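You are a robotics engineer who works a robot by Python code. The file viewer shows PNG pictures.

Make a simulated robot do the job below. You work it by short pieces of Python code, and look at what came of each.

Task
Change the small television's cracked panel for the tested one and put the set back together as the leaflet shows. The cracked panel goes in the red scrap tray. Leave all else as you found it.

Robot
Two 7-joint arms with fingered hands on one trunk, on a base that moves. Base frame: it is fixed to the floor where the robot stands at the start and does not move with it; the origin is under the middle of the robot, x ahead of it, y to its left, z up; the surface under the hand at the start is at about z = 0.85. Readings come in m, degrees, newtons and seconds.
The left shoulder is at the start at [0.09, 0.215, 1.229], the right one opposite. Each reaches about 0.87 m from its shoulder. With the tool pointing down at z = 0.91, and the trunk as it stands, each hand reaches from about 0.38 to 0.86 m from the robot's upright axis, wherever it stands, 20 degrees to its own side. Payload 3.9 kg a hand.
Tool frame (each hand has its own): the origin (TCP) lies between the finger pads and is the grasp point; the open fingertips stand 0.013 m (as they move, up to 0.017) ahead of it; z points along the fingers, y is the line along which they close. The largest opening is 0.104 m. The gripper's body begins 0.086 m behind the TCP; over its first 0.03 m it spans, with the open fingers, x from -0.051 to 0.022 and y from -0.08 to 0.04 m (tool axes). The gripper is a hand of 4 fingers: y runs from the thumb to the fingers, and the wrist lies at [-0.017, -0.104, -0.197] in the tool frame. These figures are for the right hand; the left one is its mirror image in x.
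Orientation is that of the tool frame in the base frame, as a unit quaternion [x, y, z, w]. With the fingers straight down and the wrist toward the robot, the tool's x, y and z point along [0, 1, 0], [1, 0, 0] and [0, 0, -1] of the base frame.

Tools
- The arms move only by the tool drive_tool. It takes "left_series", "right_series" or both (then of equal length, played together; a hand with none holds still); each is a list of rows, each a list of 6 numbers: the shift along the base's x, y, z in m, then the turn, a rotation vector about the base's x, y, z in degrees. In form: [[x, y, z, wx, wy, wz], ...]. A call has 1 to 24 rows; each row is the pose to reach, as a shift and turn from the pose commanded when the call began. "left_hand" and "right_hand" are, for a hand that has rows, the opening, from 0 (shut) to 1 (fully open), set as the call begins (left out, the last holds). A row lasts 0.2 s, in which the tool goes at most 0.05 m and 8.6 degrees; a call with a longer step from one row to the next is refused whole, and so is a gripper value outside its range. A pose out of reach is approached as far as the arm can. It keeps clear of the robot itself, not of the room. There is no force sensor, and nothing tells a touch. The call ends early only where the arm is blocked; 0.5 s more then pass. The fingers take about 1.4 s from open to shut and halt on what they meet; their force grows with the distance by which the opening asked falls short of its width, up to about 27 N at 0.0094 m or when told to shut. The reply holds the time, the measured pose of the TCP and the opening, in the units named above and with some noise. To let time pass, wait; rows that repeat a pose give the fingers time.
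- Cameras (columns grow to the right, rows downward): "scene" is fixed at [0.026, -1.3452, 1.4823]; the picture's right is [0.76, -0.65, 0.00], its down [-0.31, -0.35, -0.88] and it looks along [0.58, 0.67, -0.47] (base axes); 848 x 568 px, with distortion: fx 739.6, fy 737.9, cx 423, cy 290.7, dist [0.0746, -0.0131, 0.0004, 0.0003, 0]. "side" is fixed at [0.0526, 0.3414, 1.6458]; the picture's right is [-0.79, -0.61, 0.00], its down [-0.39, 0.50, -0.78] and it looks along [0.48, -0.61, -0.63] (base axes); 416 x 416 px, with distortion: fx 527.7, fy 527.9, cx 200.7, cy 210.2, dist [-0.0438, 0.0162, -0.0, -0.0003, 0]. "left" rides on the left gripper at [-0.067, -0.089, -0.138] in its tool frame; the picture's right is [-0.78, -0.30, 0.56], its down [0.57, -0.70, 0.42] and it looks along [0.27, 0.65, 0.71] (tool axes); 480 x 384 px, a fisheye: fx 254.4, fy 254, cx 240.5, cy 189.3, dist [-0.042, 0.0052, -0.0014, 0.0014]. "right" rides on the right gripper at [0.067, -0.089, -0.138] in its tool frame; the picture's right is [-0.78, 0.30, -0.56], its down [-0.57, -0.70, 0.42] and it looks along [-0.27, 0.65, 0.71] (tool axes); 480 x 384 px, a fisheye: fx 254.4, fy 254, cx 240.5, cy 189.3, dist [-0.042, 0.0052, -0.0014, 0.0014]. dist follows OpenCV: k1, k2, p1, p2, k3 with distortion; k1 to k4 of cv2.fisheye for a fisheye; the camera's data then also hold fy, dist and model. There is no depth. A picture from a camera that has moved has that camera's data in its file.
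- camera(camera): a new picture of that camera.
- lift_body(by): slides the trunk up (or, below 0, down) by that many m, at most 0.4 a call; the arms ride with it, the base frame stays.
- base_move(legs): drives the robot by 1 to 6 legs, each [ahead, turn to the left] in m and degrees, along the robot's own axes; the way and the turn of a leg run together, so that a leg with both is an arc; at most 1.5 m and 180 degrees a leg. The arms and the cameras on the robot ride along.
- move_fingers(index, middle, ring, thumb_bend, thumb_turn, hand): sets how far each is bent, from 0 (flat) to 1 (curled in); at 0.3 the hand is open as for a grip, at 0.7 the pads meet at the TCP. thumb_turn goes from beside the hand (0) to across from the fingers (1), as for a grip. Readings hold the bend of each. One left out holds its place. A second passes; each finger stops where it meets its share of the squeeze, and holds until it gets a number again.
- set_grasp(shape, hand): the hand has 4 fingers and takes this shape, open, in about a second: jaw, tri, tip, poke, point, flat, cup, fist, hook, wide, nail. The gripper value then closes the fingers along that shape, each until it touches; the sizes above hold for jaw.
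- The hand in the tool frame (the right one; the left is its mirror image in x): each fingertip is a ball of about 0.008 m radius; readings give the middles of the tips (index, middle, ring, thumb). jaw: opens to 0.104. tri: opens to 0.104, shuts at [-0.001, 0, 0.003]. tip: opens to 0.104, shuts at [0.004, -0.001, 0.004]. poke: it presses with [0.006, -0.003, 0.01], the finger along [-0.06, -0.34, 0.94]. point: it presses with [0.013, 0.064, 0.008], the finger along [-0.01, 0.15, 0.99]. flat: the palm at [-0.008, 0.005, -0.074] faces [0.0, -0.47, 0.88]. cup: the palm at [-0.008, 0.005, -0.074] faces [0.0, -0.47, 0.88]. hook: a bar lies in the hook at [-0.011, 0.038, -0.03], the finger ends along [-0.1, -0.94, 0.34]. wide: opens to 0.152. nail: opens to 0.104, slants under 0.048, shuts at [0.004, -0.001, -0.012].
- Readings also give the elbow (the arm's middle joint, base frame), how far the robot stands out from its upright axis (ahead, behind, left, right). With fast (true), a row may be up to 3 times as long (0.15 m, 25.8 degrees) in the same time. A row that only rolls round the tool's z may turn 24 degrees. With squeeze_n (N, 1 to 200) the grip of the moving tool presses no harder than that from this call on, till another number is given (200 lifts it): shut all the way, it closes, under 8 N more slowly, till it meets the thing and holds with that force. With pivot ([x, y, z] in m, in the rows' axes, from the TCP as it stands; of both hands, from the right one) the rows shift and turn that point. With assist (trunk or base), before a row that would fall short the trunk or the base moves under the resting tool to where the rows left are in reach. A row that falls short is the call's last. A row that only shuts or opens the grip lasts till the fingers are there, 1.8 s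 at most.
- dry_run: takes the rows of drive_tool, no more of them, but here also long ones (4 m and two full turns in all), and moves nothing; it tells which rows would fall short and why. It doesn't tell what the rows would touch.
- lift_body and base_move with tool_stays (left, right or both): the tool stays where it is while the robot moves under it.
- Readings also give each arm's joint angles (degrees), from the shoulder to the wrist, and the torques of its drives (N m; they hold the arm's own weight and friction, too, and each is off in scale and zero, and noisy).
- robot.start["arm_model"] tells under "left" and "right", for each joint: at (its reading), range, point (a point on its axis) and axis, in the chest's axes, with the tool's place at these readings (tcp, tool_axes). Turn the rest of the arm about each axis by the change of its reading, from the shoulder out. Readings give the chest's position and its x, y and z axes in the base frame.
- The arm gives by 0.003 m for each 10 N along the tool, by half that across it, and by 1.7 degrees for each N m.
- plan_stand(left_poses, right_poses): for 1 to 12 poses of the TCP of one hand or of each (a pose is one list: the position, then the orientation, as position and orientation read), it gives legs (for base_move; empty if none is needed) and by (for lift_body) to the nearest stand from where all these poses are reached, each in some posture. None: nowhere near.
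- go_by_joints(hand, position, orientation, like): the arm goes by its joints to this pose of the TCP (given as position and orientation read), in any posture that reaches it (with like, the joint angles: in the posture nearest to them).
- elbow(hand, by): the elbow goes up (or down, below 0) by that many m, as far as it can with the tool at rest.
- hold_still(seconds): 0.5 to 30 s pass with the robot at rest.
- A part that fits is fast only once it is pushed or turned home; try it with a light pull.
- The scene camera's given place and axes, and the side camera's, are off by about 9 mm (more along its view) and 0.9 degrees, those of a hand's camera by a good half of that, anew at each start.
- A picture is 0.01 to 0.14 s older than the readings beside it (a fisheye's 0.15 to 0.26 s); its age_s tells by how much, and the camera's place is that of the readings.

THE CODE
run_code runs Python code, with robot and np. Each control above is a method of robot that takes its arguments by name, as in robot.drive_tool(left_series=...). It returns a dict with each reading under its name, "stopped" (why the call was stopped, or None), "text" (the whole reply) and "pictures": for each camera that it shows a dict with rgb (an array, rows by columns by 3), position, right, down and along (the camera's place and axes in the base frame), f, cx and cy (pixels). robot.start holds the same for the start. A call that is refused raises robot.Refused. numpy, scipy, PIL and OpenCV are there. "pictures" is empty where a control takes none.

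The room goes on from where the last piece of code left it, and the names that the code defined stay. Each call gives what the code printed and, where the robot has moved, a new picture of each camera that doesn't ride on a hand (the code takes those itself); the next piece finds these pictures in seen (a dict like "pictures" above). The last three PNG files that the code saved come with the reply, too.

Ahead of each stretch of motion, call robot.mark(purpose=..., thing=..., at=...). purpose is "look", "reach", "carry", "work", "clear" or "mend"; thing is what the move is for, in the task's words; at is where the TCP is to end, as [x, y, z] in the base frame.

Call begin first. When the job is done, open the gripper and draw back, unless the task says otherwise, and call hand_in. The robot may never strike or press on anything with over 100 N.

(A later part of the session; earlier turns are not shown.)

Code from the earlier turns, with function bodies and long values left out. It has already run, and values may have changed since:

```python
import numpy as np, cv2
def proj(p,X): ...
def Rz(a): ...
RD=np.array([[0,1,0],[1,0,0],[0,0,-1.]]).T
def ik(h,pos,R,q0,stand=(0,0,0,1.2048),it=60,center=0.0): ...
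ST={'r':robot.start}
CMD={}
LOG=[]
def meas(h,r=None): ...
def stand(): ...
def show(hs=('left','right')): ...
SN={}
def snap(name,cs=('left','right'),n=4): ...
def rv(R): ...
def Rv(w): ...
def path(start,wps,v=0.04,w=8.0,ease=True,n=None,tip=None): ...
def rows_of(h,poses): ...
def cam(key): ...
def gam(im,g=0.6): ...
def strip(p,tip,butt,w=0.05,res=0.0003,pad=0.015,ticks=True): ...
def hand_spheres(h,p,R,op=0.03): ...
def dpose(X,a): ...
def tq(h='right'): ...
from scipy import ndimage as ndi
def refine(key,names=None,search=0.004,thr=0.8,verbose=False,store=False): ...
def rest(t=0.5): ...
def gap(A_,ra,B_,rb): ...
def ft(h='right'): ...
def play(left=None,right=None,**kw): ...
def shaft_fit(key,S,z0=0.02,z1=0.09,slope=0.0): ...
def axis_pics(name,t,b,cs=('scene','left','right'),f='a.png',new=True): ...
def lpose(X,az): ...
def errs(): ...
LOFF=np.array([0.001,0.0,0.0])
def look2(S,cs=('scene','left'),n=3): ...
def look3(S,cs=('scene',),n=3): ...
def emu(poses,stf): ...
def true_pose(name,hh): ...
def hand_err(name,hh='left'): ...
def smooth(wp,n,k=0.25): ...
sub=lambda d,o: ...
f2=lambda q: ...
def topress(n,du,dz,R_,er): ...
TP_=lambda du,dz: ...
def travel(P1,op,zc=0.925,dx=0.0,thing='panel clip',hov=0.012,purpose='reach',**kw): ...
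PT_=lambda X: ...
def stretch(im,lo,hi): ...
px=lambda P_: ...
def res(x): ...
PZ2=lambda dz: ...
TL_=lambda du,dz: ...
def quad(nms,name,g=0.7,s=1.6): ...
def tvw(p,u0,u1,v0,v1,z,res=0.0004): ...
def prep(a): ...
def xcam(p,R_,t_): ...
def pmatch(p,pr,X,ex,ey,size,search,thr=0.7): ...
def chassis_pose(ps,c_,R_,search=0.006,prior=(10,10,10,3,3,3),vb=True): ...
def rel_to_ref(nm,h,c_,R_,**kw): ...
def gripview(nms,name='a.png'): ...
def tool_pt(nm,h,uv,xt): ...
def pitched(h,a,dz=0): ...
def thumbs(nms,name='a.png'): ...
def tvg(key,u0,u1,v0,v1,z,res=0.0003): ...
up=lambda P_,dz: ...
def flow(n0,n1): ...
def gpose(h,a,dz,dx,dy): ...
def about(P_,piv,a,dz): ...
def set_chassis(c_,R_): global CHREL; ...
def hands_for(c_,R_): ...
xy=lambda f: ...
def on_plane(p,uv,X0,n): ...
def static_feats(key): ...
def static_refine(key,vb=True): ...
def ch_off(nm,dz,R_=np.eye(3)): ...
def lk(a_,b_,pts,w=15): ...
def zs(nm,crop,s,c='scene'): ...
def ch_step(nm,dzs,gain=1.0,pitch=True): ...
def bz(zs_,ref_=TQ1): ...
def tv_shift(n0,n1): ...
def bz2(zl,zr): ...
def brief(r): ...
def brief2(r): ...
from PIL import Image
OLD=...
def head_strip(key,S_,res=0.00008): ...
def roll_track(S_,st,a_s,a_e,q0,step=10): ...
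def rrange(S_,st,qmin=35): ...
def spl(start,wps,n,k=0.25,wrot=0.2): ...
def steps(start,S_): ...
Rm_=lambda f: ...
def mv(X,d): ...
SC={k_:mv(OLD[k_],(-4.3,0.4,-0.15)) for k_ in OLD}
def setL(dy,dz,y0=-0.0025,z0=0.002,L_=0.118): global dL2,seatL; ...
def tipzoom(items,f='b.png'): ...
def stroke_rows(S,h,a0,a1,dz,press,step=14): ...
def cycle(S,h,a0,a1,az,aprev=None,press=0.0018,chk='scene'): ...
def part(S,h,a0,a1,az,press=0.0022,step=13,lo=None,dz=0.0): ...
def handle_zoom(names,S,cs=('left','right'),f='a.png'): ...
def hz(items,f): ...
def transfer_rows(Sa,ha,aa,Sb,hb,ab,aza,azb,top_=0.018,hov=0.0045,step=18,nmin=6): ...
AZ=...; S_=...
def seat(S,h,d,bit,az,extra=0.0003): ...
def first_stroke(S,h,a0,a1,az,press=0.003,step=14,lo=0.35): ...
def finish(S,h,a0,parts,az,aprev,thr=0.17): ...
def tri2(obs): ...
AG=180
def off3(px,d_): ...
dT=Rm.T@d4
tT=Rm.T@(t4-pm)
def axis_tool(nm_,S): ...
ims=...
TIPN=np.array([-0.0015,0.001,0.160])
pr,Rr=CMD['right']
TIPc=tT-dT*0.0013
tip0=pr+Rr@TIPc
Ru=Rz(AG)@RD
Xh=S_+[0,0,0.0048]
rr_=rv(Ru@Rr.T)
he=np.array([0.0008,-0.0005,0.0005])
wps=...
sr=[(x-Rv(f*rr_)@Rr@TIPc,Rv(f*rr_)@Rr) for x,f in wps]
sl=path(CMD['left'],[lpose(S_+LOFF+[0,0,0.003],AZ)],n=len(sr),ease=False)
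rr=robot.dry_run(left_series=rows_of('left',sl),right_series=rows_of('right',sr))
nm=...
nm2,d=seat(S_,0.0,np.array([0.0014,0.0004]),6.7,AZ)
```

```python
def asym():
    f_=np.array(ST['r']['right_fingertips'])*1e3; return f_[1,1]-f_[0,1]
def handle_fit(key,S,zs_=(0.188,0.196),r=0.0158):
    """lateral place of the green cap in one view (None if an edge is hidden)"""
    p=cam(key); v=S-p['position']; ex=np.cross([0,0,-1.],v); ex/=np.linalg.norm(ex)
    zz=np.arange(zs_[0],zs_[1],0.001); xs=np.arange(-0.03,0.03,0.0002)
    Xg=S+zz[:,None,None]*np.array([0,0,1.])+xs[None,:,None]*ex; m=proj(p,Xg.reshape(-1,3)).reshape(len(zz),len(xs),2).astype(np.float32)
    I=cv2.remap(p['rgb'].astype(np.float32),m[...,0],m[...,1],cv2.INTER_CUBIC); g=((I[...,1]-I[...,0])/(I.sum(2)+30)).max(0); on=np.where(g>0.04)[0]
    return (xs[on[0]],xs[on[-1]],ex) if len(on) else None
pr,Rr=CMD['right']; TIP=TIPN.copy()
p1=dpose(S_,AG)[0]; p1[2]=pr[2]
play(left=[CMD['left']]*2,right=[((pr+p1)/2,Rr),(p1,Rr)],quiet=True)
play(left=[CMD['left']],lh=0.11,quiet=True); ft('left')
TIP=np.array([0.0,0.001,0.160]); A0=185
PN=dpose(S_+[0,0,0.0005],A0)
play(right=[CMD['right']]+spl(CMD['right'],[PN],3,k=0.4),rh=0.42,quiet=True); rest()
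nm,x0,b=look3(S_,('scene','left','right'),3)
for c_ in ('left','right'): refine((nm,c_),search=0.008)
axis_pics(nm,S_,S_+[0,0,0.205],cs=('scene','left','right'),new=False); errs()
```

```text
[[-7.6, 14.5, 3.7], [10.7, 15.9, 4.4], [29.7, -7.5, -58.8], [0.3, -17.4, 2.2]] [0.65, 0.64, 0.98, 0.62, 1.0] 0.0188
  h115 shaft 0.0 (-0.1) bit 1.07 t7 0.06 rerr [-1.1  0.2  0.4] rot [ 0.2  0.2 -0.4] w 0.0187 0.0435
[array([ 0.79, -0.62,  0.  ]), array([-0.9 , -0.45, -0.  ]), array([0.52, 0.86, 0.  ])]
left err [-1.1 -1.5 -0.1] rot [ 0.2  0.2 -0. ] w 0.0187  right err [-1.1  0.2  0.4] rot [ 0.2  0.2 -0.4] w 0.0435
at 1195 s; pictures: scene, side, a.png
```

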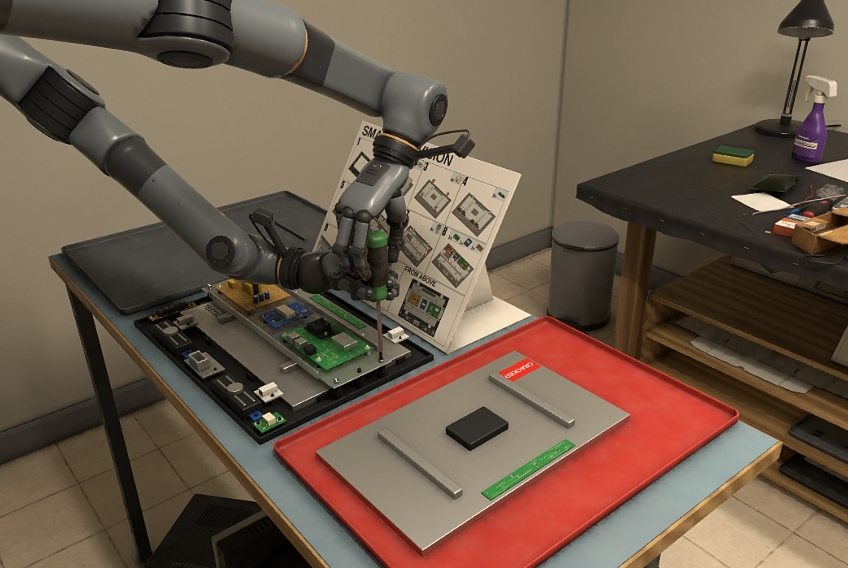

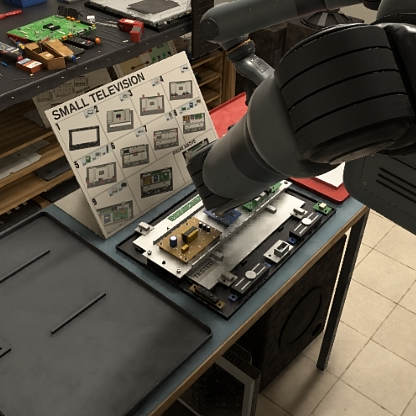

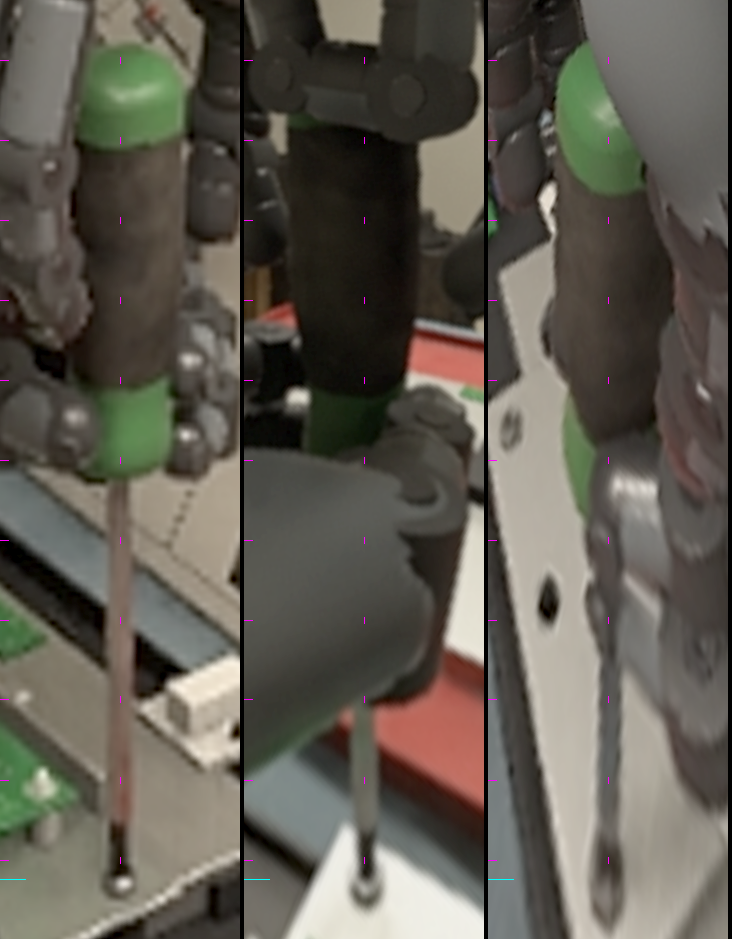

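```python
def part2(S,h,a0,a1,az,press=0.0025,step=12,lo=None,dz=0.0,blend=False):
    n=int(np.ceil(abs(a1-a0)/step))+1; sp=np.ones(n); sp[0]=sp[-1]=0.5; u=np.cumsum(sp)/sp.sum()
    if lo is not None: u=np.r_[0,u]
    pr,Rr=CMD['right']; off=pr-dpose(S,a0)[0]; off[2]=0
    sr=[]; sl=[]
    for i,f in enumerate(u):
        p_,R_=dpose(S+[0,0,h-press+dz*f],a0+(a1-a0)*f); sr.append((p_+off*max(0,1-i/3),R_)); sl.append(lpose(S+LOFF+[0,0,h-0.001+dz*f],az))
    play(left=sl,right=sr,lh=lo,quiet=True); n_,x0,b=look3(S,('scene','left','right'),2)
    lag=rv(meas('right')[1]@CMD['right'][1].T)[2]; print('      a',a1,'t7',tq()[6],'lag %.2f asym %.1f'%(lag,asym()),'q',ST['r']['right_joint angles']); return n_
def safe(): return tq()[6]<0.17 and asym()<3.5 and rv(meas('right')[1]@CMD['right'][1].T)[2]<0.35 and ST['r']['right_width']>0.019
pr,Rr=CMD['right']; PN=(pr+[0.0028,0.0023,0],Rr)
play(right=[PN,PN],rh=0.16,quiet=True); play(right=[PN],rh=0.16,quiet=True) if ST['r']['right_width']>0.027 else None
ft('right'); print('asym',asym()); names=[]; a=A0; TIP=np.array([-0.0005,0.001,0.160])
if asym()<2.5:
    for i,da in enumerate((50,50,50)):
        names.append(part2(S_,0.0,a,a-da,AZ,lo=0.35 if i==0 else None)); a-=da; refine((names[-1],'left'),search=0.008)
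        if not safe(): break
    tipzoom([((n_,c_),S_) for c_ in ('scene','left') for n_ in names]); handle_zoom(names,S_,('scene','left','right'))
```

```text
[[9.2, 20.0, 3.8], [-11.9, 17.5, 4.0], [-29.9, -7.1, -53.6], [0.2, -22.5, 2.2]] [0.6, 0.61, 0.95, 0.59, 1.0] 0.0242
asym -2.5
  h116 shaft 0.1 (0.2) bit 0.83 t7 0.00 rerr [-0.6  0.7  1.6] rot [-0.2 -0.1  0. ] w 0.0352 0.0221
      a 135 t7 0.0 lag 0.03 asym -2.8 q [74.3, 35.9, -89.4, 44.0, 128.0, -93.1, -131.2]
  h117 shaft 0.4 (1.0) bit 0.34 t7 0.38 rerr [-0.1  0.4  1. ] rot [ 0.2 -0.1  0.5] w 0.0352 0.0217
      a 85 t7 0.38 lag 0.53 asym 4.4 q [74.3, 56.9, -94.3, 70.8, 141.3, -58.5, -92.5]
at 1200 s; pictures: scene, side, b.png, a.png
```

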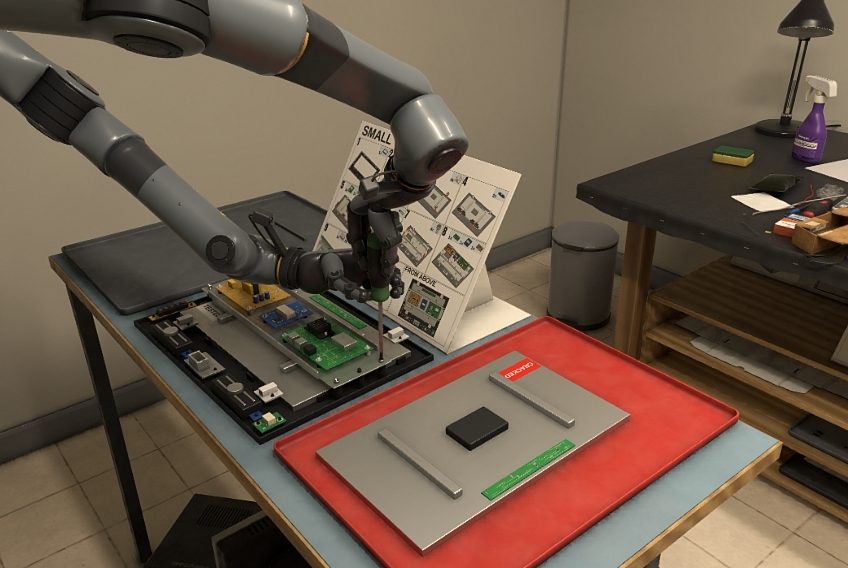

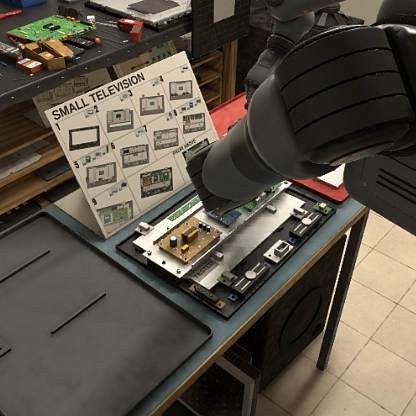

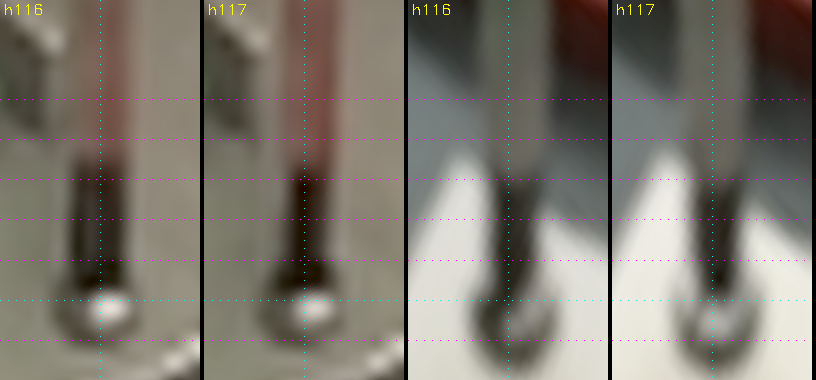

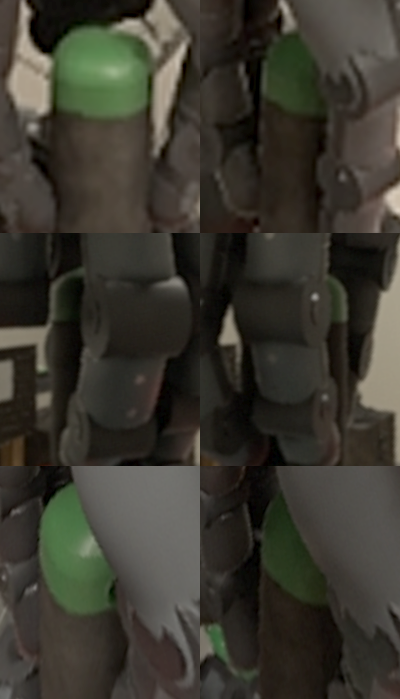

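```python
names.append(part2(S_,-0.0002,a,a-22,AZ,step=8)); a-=22; refine((names[-1],'left'),search=0.008); ft('right')
tipzoom([((n_,c_),S_) for c_ in ('scene','left') for n_ in names]); handle_zoom(names,S_,('scene','left','right'))
```

```text
h118 shaft 0.4 (0.2) bit 0.11 t7 0.37 rerr [0.3 0.2 0.7] rot [ 0.2 -0.2  0.4] w 0.0352 0.0221
      a 63 t7 0.37 lag 0.40 asym 4.1 q [75.4, 64.7, -97.8, 84.4, 137.8, -39.3, -70.7]
[[8.3, 15.7, 4.4], [-11.0, 19.8, 5.2], [-29.8, -4.9, -64.8], [-1.0, -21.1, 3.1]] [0.64, 0.6, 1.0, 0.6, 1.0] 0.0221
at 1201 s; pictures: scene, side, b.png, a.png
```

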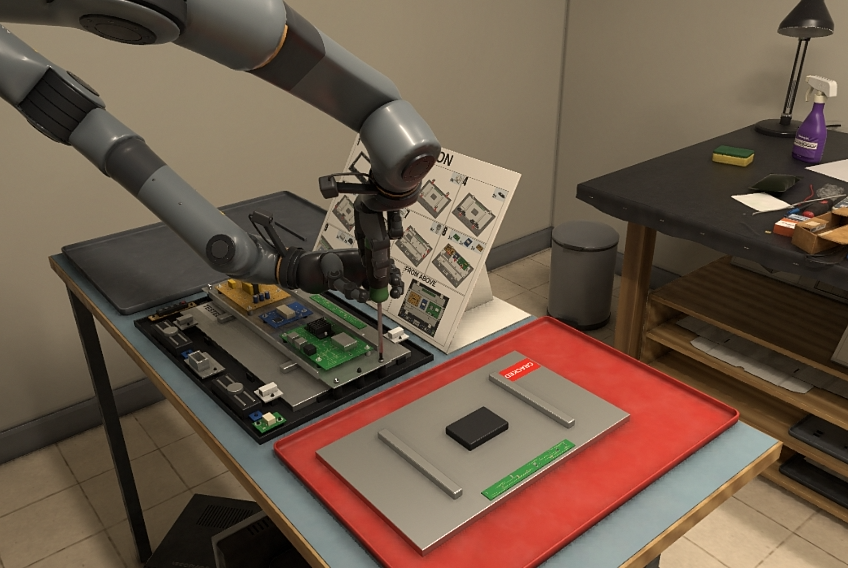

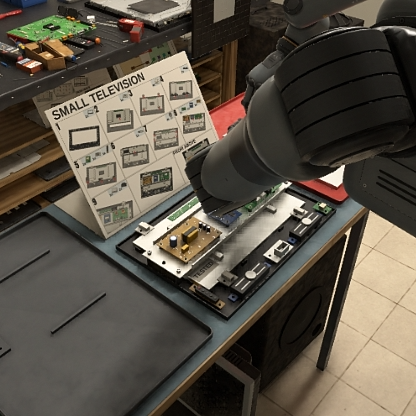

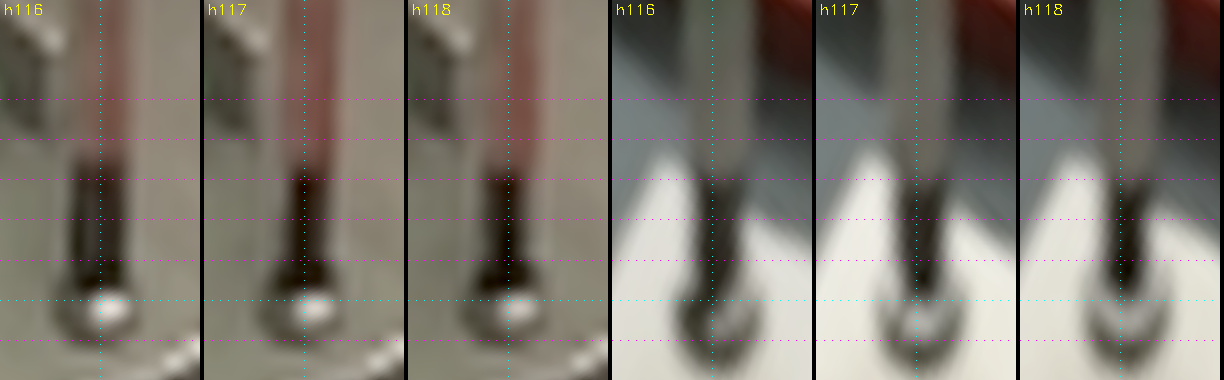

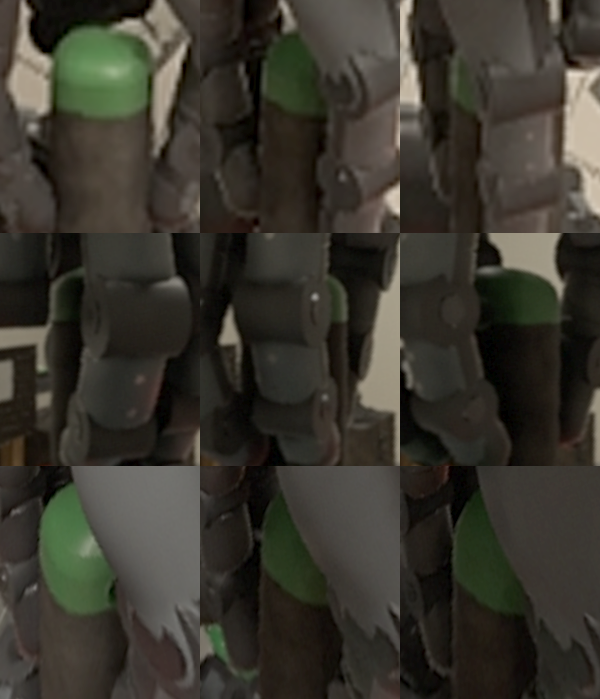

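```python
names.append(part2(S_,-0.0002,a,a-26,AZ,step=9)); a-=26; refine((names[-1],'left'),search=0.008); ft('right')
tipzoom([((n_,c_),S_) for c_ in ('scene','left') for n_ in names[1:]]); handle_zoom(names[1:],S_,('scene','left','right'))
```

```text
h119 shaft 0.6 (0.8) bit -0.36 t7 0.21 rerr [-1.1 -0.3  0.3] rot [ 0.4 -0.1  0.3] w 0.0352 0.0216
      a 37 t7 0.21 lag 0.28 asym 6.6 q [92.0, 65.1, -123.2, 98.2, 132.0, -10.4, -36.5]
[[8.1, 12.1, 2.2], [-11.2, 18.7, 3.9], [-29.8, -4.9, -64.8], [9.0, -15.8, 1.7]] [0.69, 0.61, 1.0, 0.62, 0.95] 0.0216
at 1202 s; pictures: scene, side, b.png, a.png
```

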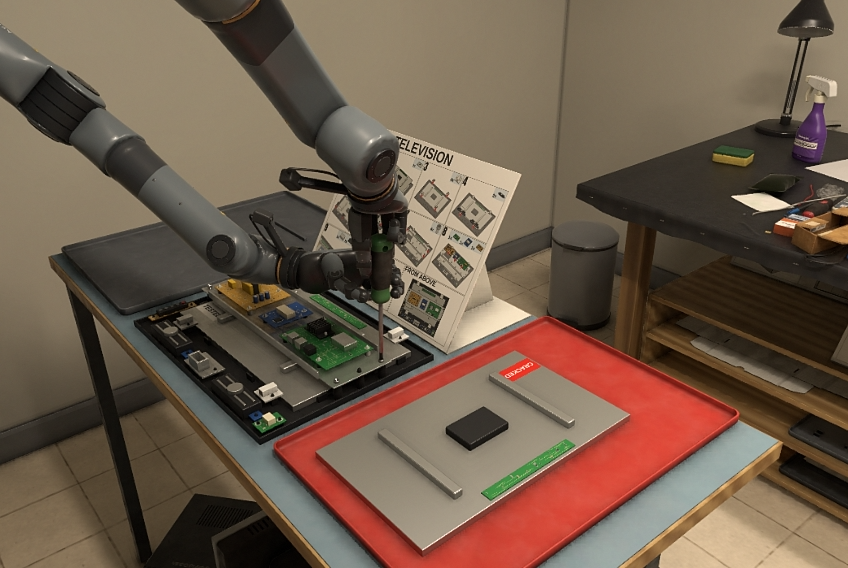

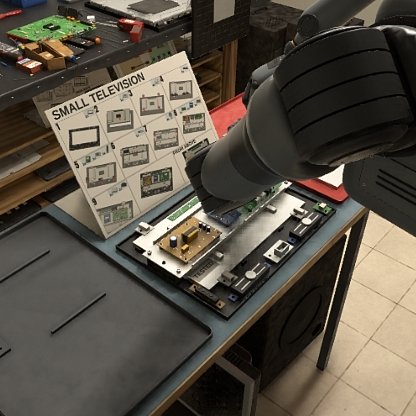

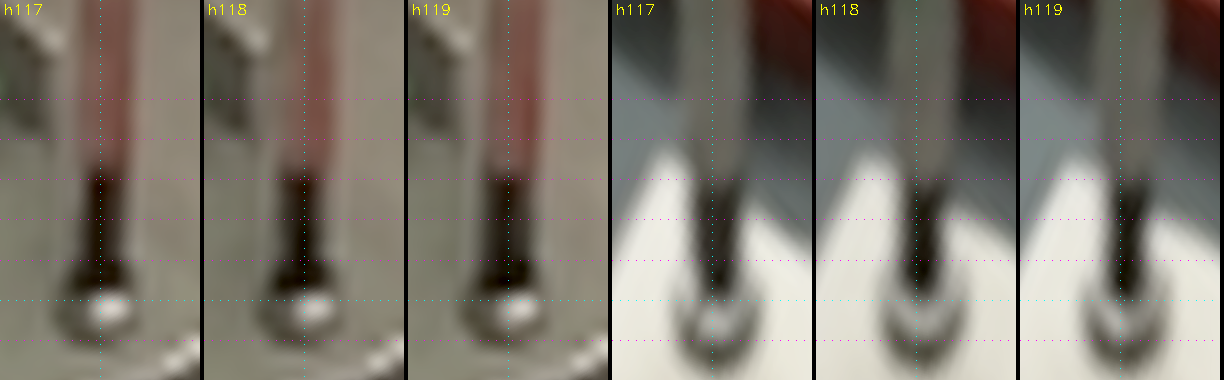

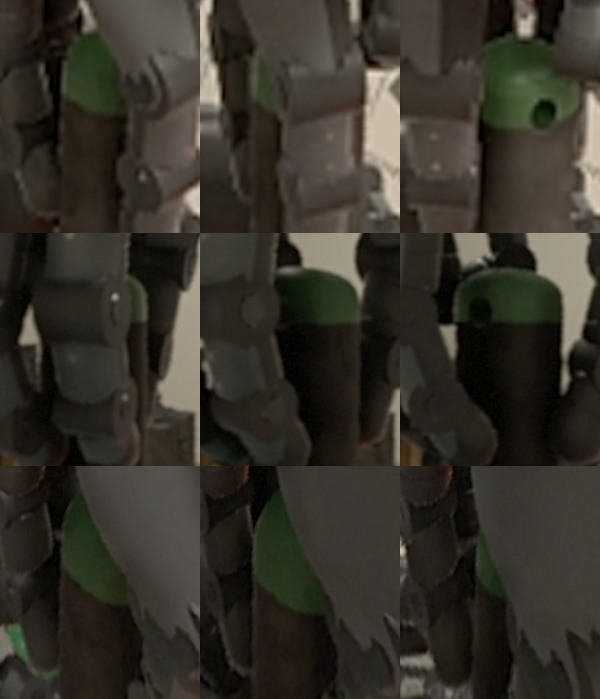

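```python
nm=names[-1]; refine((nm,'right'),search=0.008)
def grip_off(nm,S,zs_=(0.140,0.150)):
    """place of the handle at the grip's height: the left camera's view of its two edges and the scene camera's view of the shaft"""
    p=cam((nm,'left')); v=S-p['position']; ex=np.cross([0,0,-1.],v); ex/=np.linalg.norm(ex)
    zz=np.arange(zs_[0],zs_[1],0.001); xs=np.arange(-0.035,0.035,0.0002)
    Xg=S+zz[:,None,None]*np.array([0,0,1.])+xs[None,:,None]*ex; m=proj(p,Xg.reshape(-1,3)).reshape(len(zz),len(xs),2).astype(np.float32)
    I=np.log(cv2.remap(p['rgb'].astype(np.float32),m[...,0],m[...,1],cv2.INTER_CUBIC).mean(2).clip(0)+8).mean(0); g=np.gradient(ndi.gaussian_filter1d(I,3))
    best=max(((-g[i]+g[i+w],xs[i]+w*0.0001,w*0.2) for w in range(138,172,2) for i in range(20,len(xs)-w-20)))
    x0,sl,exs,q=shaft_fit((nm,'scene'),S); xsn=x0+(sl+np.radians(0.3))*0.15
    d=np.linalg.solve(np.array([ex[:2],exs[:2]]),[best[1]*0.16/0.145,xsn]); print('   left %.1f (w %.1f) scene %.1f ->'%(best[1]*1e3,best[2],xsn*1e3),np.round(d*1e3,1)); return np.r_[d,0]
for n_ in ('h115','h116','h117','h118','h119'): d_=grip_off(n_,S_)
axis_pics(nm,S_,S_+[0,0,0.205],cs=('scene','left','right'),new=False)
```

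```text
left -2.2 (w 30.0) scene 0.5 -> [1.9 1.7]
   left 11.2 (w 34.0) scene 1.5 -> [ -7.7 -12.2]
   left -1.8 (w 28.8) scene 4.0 -> [ 3.3 -2.2]
   left 12.4 (w 31.2) scene 1.8 -> [ -8.4 -13.7]
   left 2.2 (w 29.2) scene 3.6 -> [ 0.1 -5.7]
[array([ 0.79, -0.62,  0.  ]), array([-0.9 , -0.45, -0.  ]), array([ 0.03, -1.  ,  0.  ])]
at 1202 s; pictures: a.png
```

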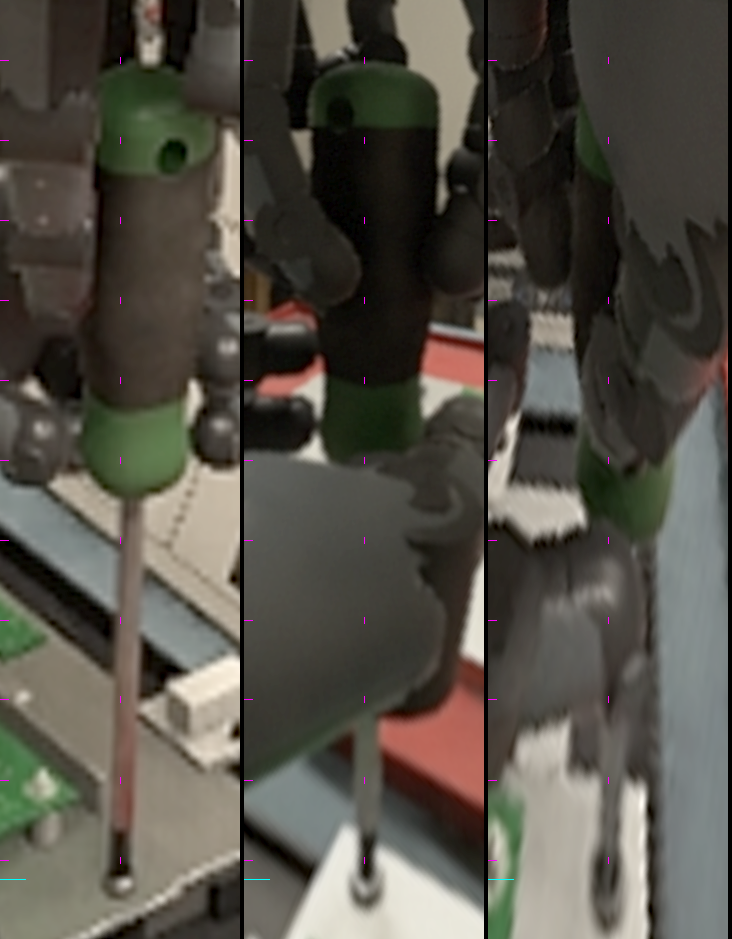

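```python
robot.mark(purpose='mend',thing='screwdriver',at=[float(v) for v in dpose(S_,150)[0]])
pr,Rr=CMD['right']
sr=[(dpose(S_+[0,0,-0.0002-0.002],a+8*f)[0]+np.array([-0.002,0.0085,0])*f,Rz(a+8*f)@RD) for f in (0.35,0.75,1.0)]
play(left=[CMD['left']]*3,right=sr,quiet=True); ft('right'); a+=8
play(left=[CMD['left']],lh=0.11,quiet=True); ft('left')
snap('m17',('scene','left'),3); refine(('m17','left'),search=0.008)
axis_pics('m17',S_,S_+[0,0,0.205],cs=('scene','left'),new=False,f='b.png')
if 0.014<ST['r']['left_width']<0.026:
    A0=160; TIP=np.array([0.0,0.001,0.160]); pr,Rr=CMD['right']; off=pr-dpose(S_,a)[0]
    u=np.cumsum([0.5,1,1,1,1,1,0.5])/6
    sr=[CMD['right']]+[(dpose(S_,a+(A0-a)*f)[0]+off*max(0,1-3*f),Rz(a+(A0-a)*f)@RD) for f in u]
    play(right=sr,rh=0.45,quiet=True); rest()
    nm,x0,b=look3(S_,('scene','left','right'),3)
    for c_ in ('left','right'): refine((nm,c_),search=0.008)
    axis_pics(nm,S_,S_+[0,0,0.205],cs=('scene','left','right'),new=False); errs(); print(hand_err(nm,'right'))
```

```text
[[8.2, 11.0, 2.3], [-10.4, 17.9, 4.1], [-29.8, -4.9, -64.8], [5.5, -18.9, 2.2]] [0.7, 0.62, 1.0, 0.61, 0.98] 0.0219
[[-8.5, 17.0, 3.5], [10.9, 17.6, 2.7], [29.6, -7.6, -59.6], [1.2, -17.8, 1.9]] [0.63, 0.63, 0.99, 0.62, 1.0] 0.0207
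[array([ 0.79, -0.62,  0.  ]), array([-0.89, -0.45, -0.  ])]
  h120 shaft 0.3 (0.2) bit 0.33 t7 0.14 rerr [0.4 0.6 0.4] rot [-0.1  0.3  0. ] w 0.0198 0.0467
[array([ 0.79, -0.62,  0.  ]), array([-0.9 , -0.44, -0.  ]), array([0.82, 0.57, 0.  ])]
left err [-2.  -1.9  0.2] rot [ 0.2  0.2 -0. ] w 0.0198  right err [0.4 0.6 0.4] rot [-0.1  0.3  0. ] w 0.0467  
[ 0.0002  0.0008 -0.0001]
at 1208 s; pictures: scene, side, b.png, a.png
```

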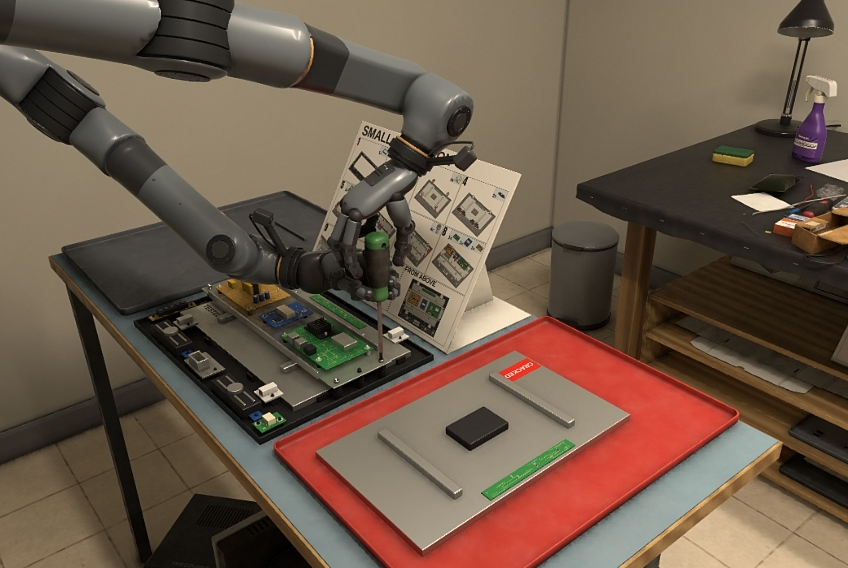

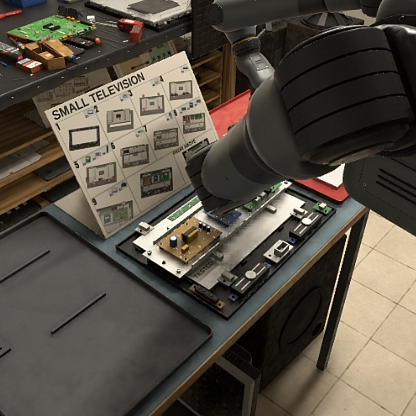

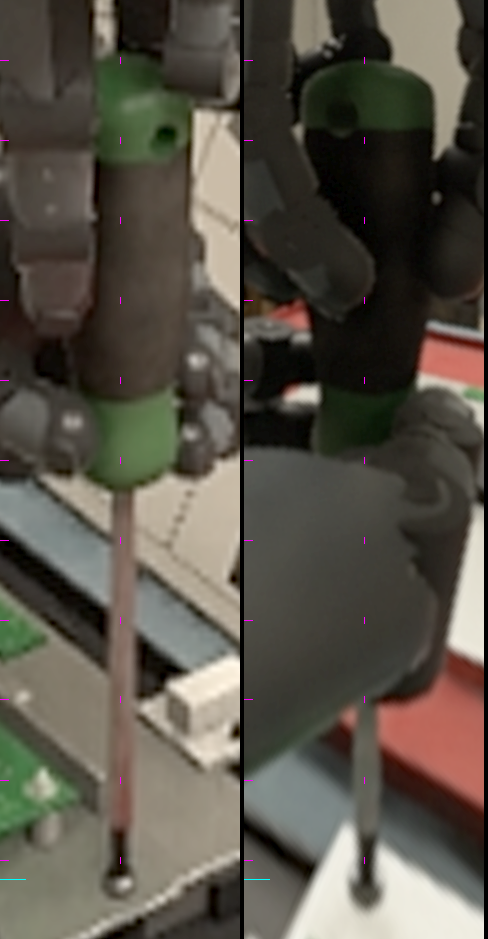

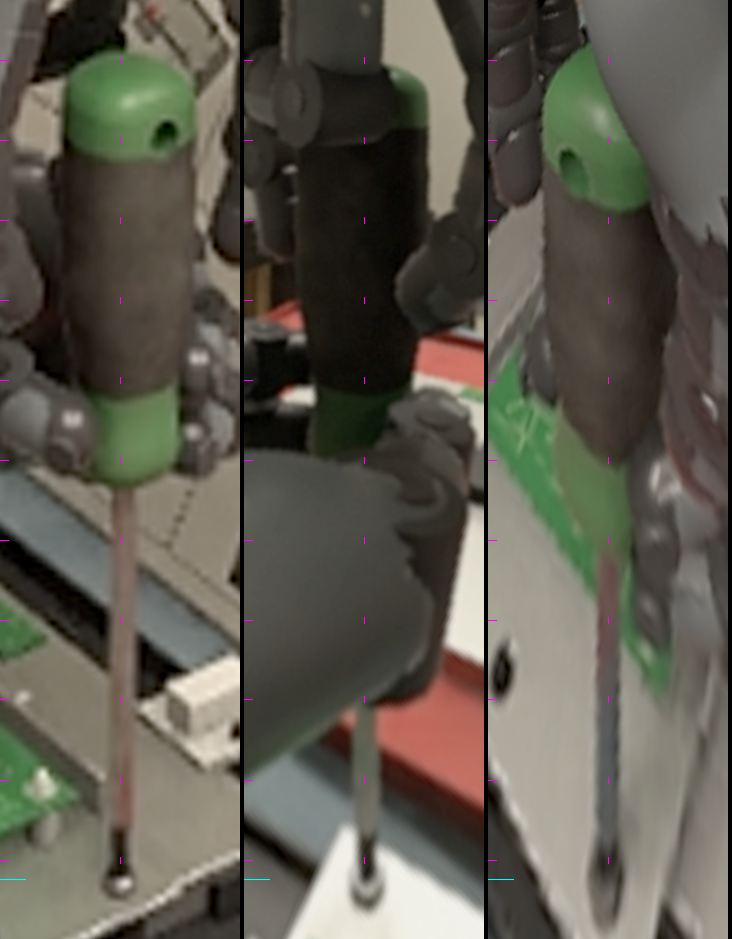

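```python
robot.mark(purpose='work',thing='chassis screw (far right)',at=[float(v) for v in dpose(S_,160)[0]])
pr,Rr=CMD['right']; PN=(pr+[0.0015,-0.0012,0.0018],Rr); print(PN[0]-S_)
play(right=[PN,PN],rh=0.16,quiet=True); play(right=[PN],rh=0.16,quiet=True) if ST['r']['right_width']>0.028 else None
ft('right'); print('asym',asym()); names=[nm]; a=A0; TIP=np.array([0.0,0.001,0.160])
if asym()<2.5:
    for i,da in enumerate((30,15)):
        names.append(part2(S_,-0.0002,a,a-da,AZ,lo=0.35 if i==0 else None,step=8)); a-=da; refine((names[-1],'left'),search=0.008); ft('right')
        if tq()[6]>0.46 or asym()>5 or ST['r']['right_fingertips'][3][0]>0.003: break
    tipzoom([((n_,c_),S_) for c_ in ('scene','left') for n_ in names]); handle_zoom(['h119']+names,S_,('scene','left','right'))
```

```text
[ 0.0024 -0.0015  0.1618]
[[8.8, 19.5, 3.7], [-10.5, 21.1, 4.1], [-29.3, -7.3, -54.0], [-0.6, -22.7, 3.2]] [0.6, 0.59, 0.95, 0.6, 1.0] 0.0253
asym 1.6000000000000014
  h121 shaft -0.1 (0.2) bit 0.52 t7 0.27 rerr [-0.4  1.8  4. ] rot [0.2 0.1 0.4] w 0.0372 0.0228
      a 130 t7 0.27 lag 0.39 asym 4.9 q [73.3, 38.1, -86.9, 46.6, 128.0, -91.4, -126.6]
[[7.9, 15.8, 3.9], [-10.9, 20.7, 4.6], [-30.9, -5.1, -63.9], [-4.6, -22.2, 1.7]] [0.64, 0.6, 1.0, 0.6, 1.0] 0.0228
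  h122 shaft 0.3 (1.2) bit 0.37 t7 -0.01 rerr [-2.4 -0.3  2.5] rot [0.2 0.3 0.3] w 0.0372 0.0197
      a 115 t7 -0.01 lag 0.29 asym 7.9 q [71.6, 44.7, -85.5, 54.3, 131.3, -83.0, -113.9]
[[8.5, 11.0, 2.7], [-11.7, 18.9, 3.2], [-30.1, -4.4, -65.0], [6.2, -16.5, 1.5]] [0.69, 0.62, 1.0, 0.63, 0.98] 0.0197
at 1212 s; pictures: scene, side, b.png, a.png
```

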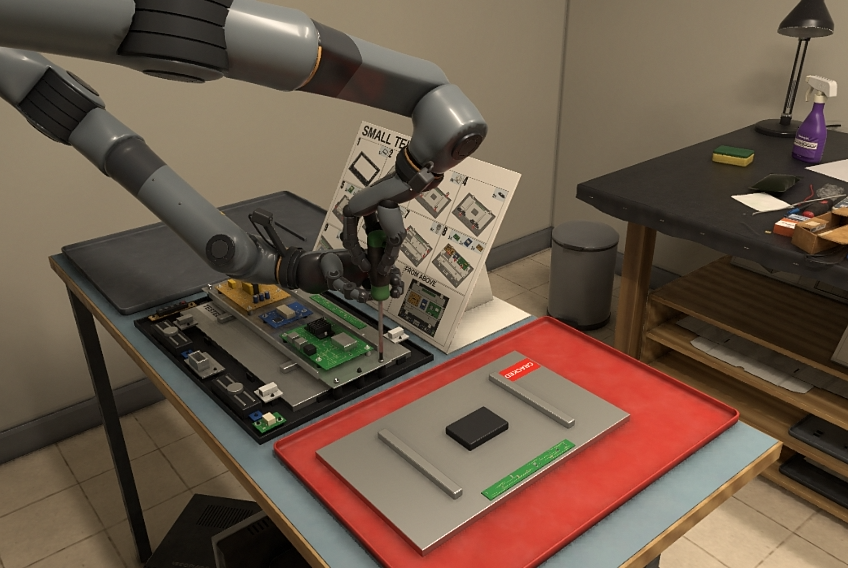

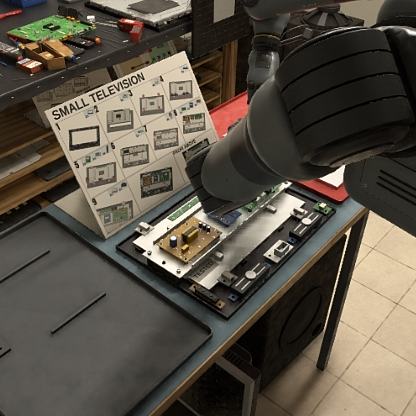

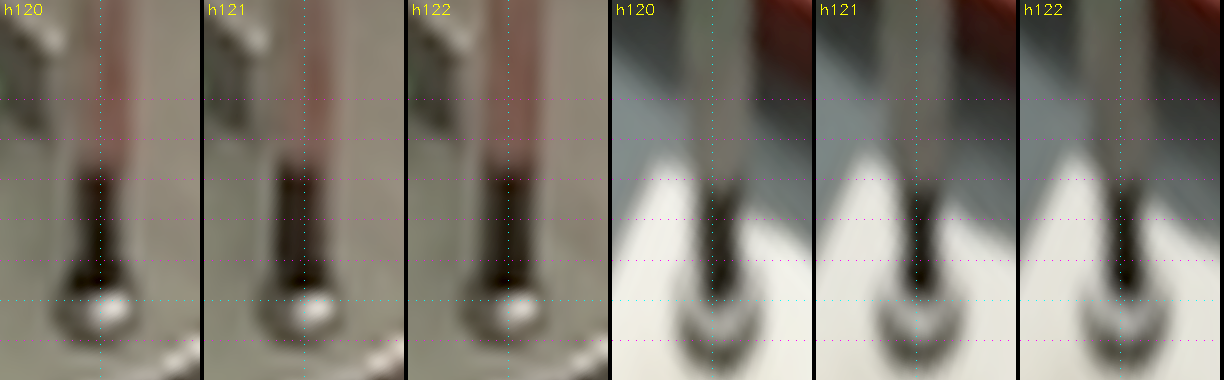

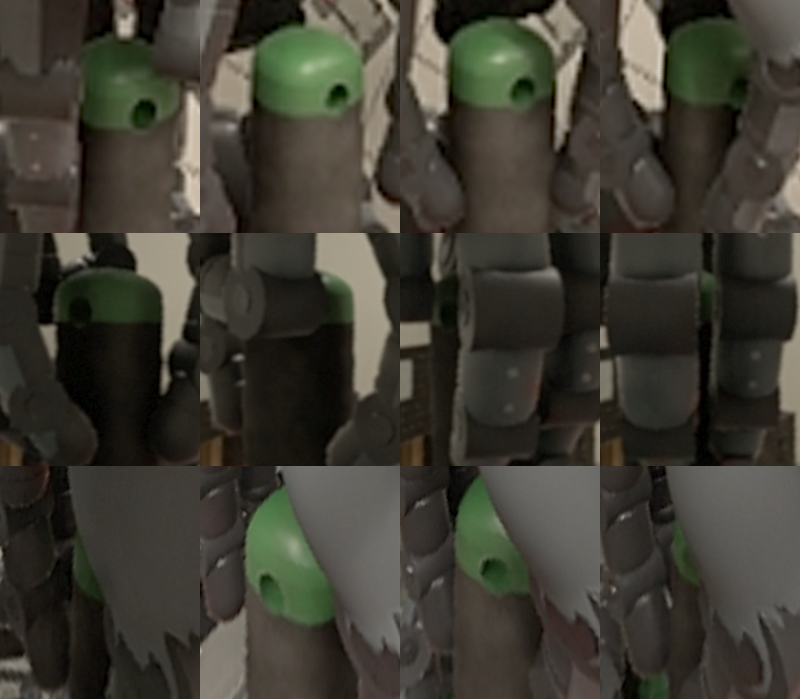

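```python
robot.mark(purpose='carry',thing='screwdriver',at=[float(v) for v in lpose(SC['LF']+[0,0,0.012],-99)[0]])
sr=[(dpose(S_+[0,0,-0.0002-0.0015],a+5*f)[0]+np.array([-0.007,-0.0035,0])*f,Rz(a+5*f)@RD) for f in (0.35,0.75,1.0)]
play(left=[CMD['left']]*3,right=sr,quiet=True); ft('right'); a+=5
play(left=[CMD['left']],lh=0.11,quiet=True); ft('left')
snap('m18',('scene','left','right'),3); refine(('m18','left'),search=0.008); refine(('m18','right'),search=0.008)
axis_pics('m18',S_,S_+[0,0,0.205],cs=('scene','left','right'),new=False); errs()
st8=(0.08,-0.26,8,1.42)
for k_ in ('LF','LN'):
    o=rrange(SC[k_],st8,35); q,e=ik('left',*lpose(SC[k_],-97),ST['r']['left_joint angles'],st8,center=0.05,it=200); print(k_,o,np.round(q),e)
```

```text
[[7.6, 10.8, 1.7], [-10.9, 17.7, 4.0], [-30.4, -3.7, -65.3], [2.4, -17.5, 3.5]] [0.7, 0.62, 1.0, 0.62, 1.0] 0.0201
[[-8.8, 19.3, 2.8], [10.4, 18.6, 3.3], [29.5, -6.7, -60.3], [0.0, -17.2, 2.7]] [0.62, 0.62, 0.99, 0.61, 1.0] 0.0226
[array([ 0.79, -0.62,  0.  ]), array([-0.89, -0.45, -0.  ]), array([ 0.99, -0.16,  0.  ])]
left err [-2.4 -0.5  0.8] rot [0.3 0.1 0.2] w 0.0226  right err [-0.4  1.3  1.5] rot [ 0.   0.4 -0.1] w 0.0202  
LF {1: (243, [81, 13, -94, 64, 98, -103, -169], 52), -1: (-77, [28, -22, -22, 64, -40, -114, 113], 64)} [  51.   35. -106.   70.   59.   46.   95.] 6.793759248580407e-06
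LN {1: (268, [88, 19, -103, 94, 94, -96, -169], 80), -1: (-67, [8, -22, -36, 82, -49, -114, 103], 82)} [  44.   46. -102.   89.   59.   42.   82.] 4.758686055678062e-06
at 1214 s; pictures: scene, side, a.png
```

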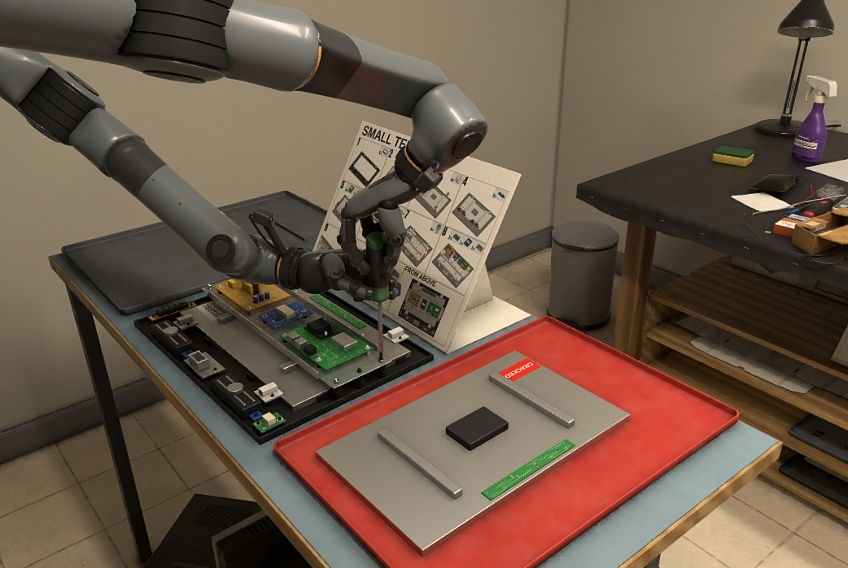

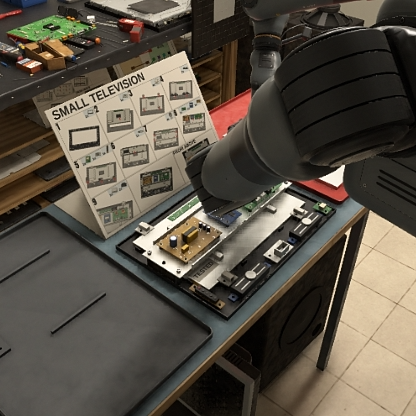

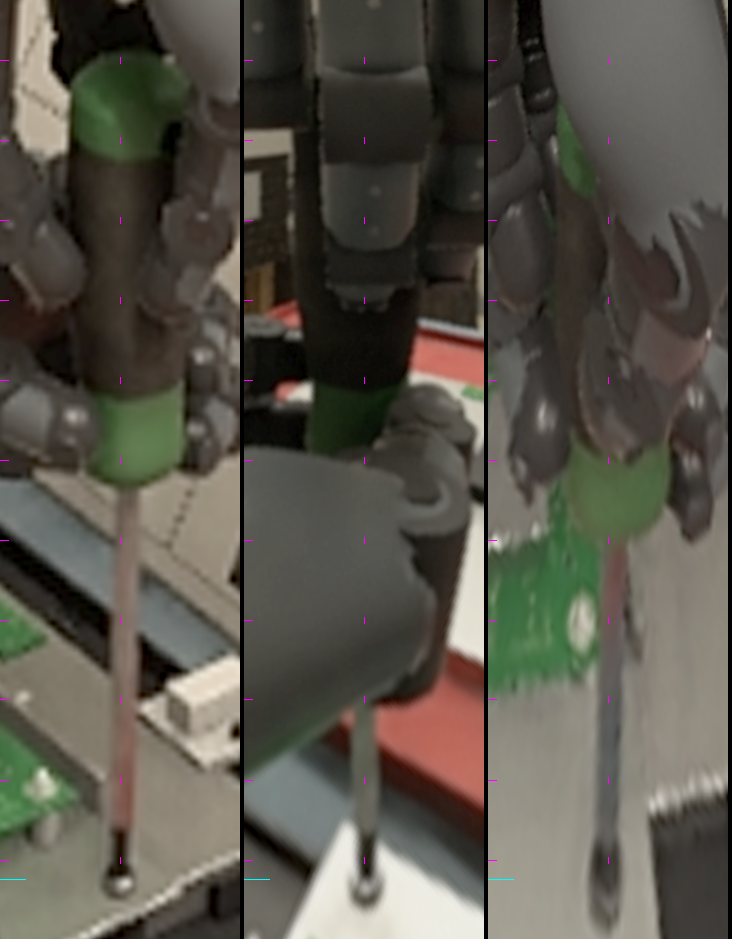

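```python
A0=228; AZ2=-98; st=stand(); st8=(st[0],st[1],8.0,st[3]); ZT=0.058
PLe,PRe=emu([lpose(SC['LF']+LOFF+[0,0,ZT-0.001],AZ2),dpose(SC['LF']+[0,0,ZT],A0)],st8)
Xe=emu([(SC['LF']+[0,0,ZT],np.eye(3))],st8)[0][0]; dh_=8.0-st[2]; print(Xe,dh_)
TIP=TIPN.copy()
pr,Rr=CMD['right']; offR=pr-dpose(S_,a)[0]; lean=np.array([0.002,-0.001,0])
wp=[((*S_[:2],S_[2]),0),((S_[0],S_[1],S_[2]+0.012),0.02),((S_[0]-0.001,S_[1]+0.012,S_[2]+0.042),0.15),((S_[0]-0.003,S_[1]+0.07,Xe[2]),0.42),(tuple(Xe),1.0)]
tr=smooth([(w[0],w[1]*40) for w in wp],12,0.25); sl=[];sr=[]
for i,(x,f) in enumerate(tr):
    f/=40; sl.append(lpose(x+LOFF-[0,0,0.001],AZ+(AZ2-dh_-AZ)*f)); p_,R_=dpose(x+lean,a+(A0-dh_-a)*f); sr.append((p_+[0,0,0.002],R_))
sl=[CMD['left']]*2+sl; sr=[CMD['right'],(dpose(S_+lean,a)[0]+[0,0,0.001],Rr)]+sr
print(steps(CMD['left'],sl),steps(CMD['right'],sr),np.round([t[0] for t in tr],3).tolist())
print('gap',min(gap(*hand_spheres('left',*l,0.02),*hand_spheres('right',*r,0.052)) for l,r in zip(sl,sr)))
rr=robot.dry_run(left_series=rows_of('left',sl),right_series=rows_of('right',sr)); print(rr['text'][:300])
```

```text
[ 0.5921 -0.4054  0.9412] 20.608974642283552
(np.float64(0.028), np.float64(2.5)) (np.float64(0.028), np.float64(9.9)) [[0.599, -0.609, 0.887], [0.599, -0.608, 0.903], [0.598, -0.597, 0.925], [0.597, -0.576, 0.935], [0.597, -0.549, 0.941], [0.596, -0.524, 0.941], [0.595, -0.499, 0.941], [0.594, -0.474, 0.941], [0.593, -0.449, 0.941], [0.593, -0.424, 0.941], [0.592, -0.409, 0.941], [0.592, -0.405, 0.941]]
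gap 0.01200522302493705
every row is in reach
left fingertips at the last pose, as now bent (base frame): [[0.61, -0.418, 1.065], [0.611, -0.416, 1.046], [0.618, -0.347, 1.034], [0.579, -0.399, 1.059]]
right fingertips at the last pose, as now bent (base frame): [[0.591, -0.419, 1.101], [0.575, -0.406, 1.1], [0.586, -0.379
at 1214 s; pictures: scene, side
```

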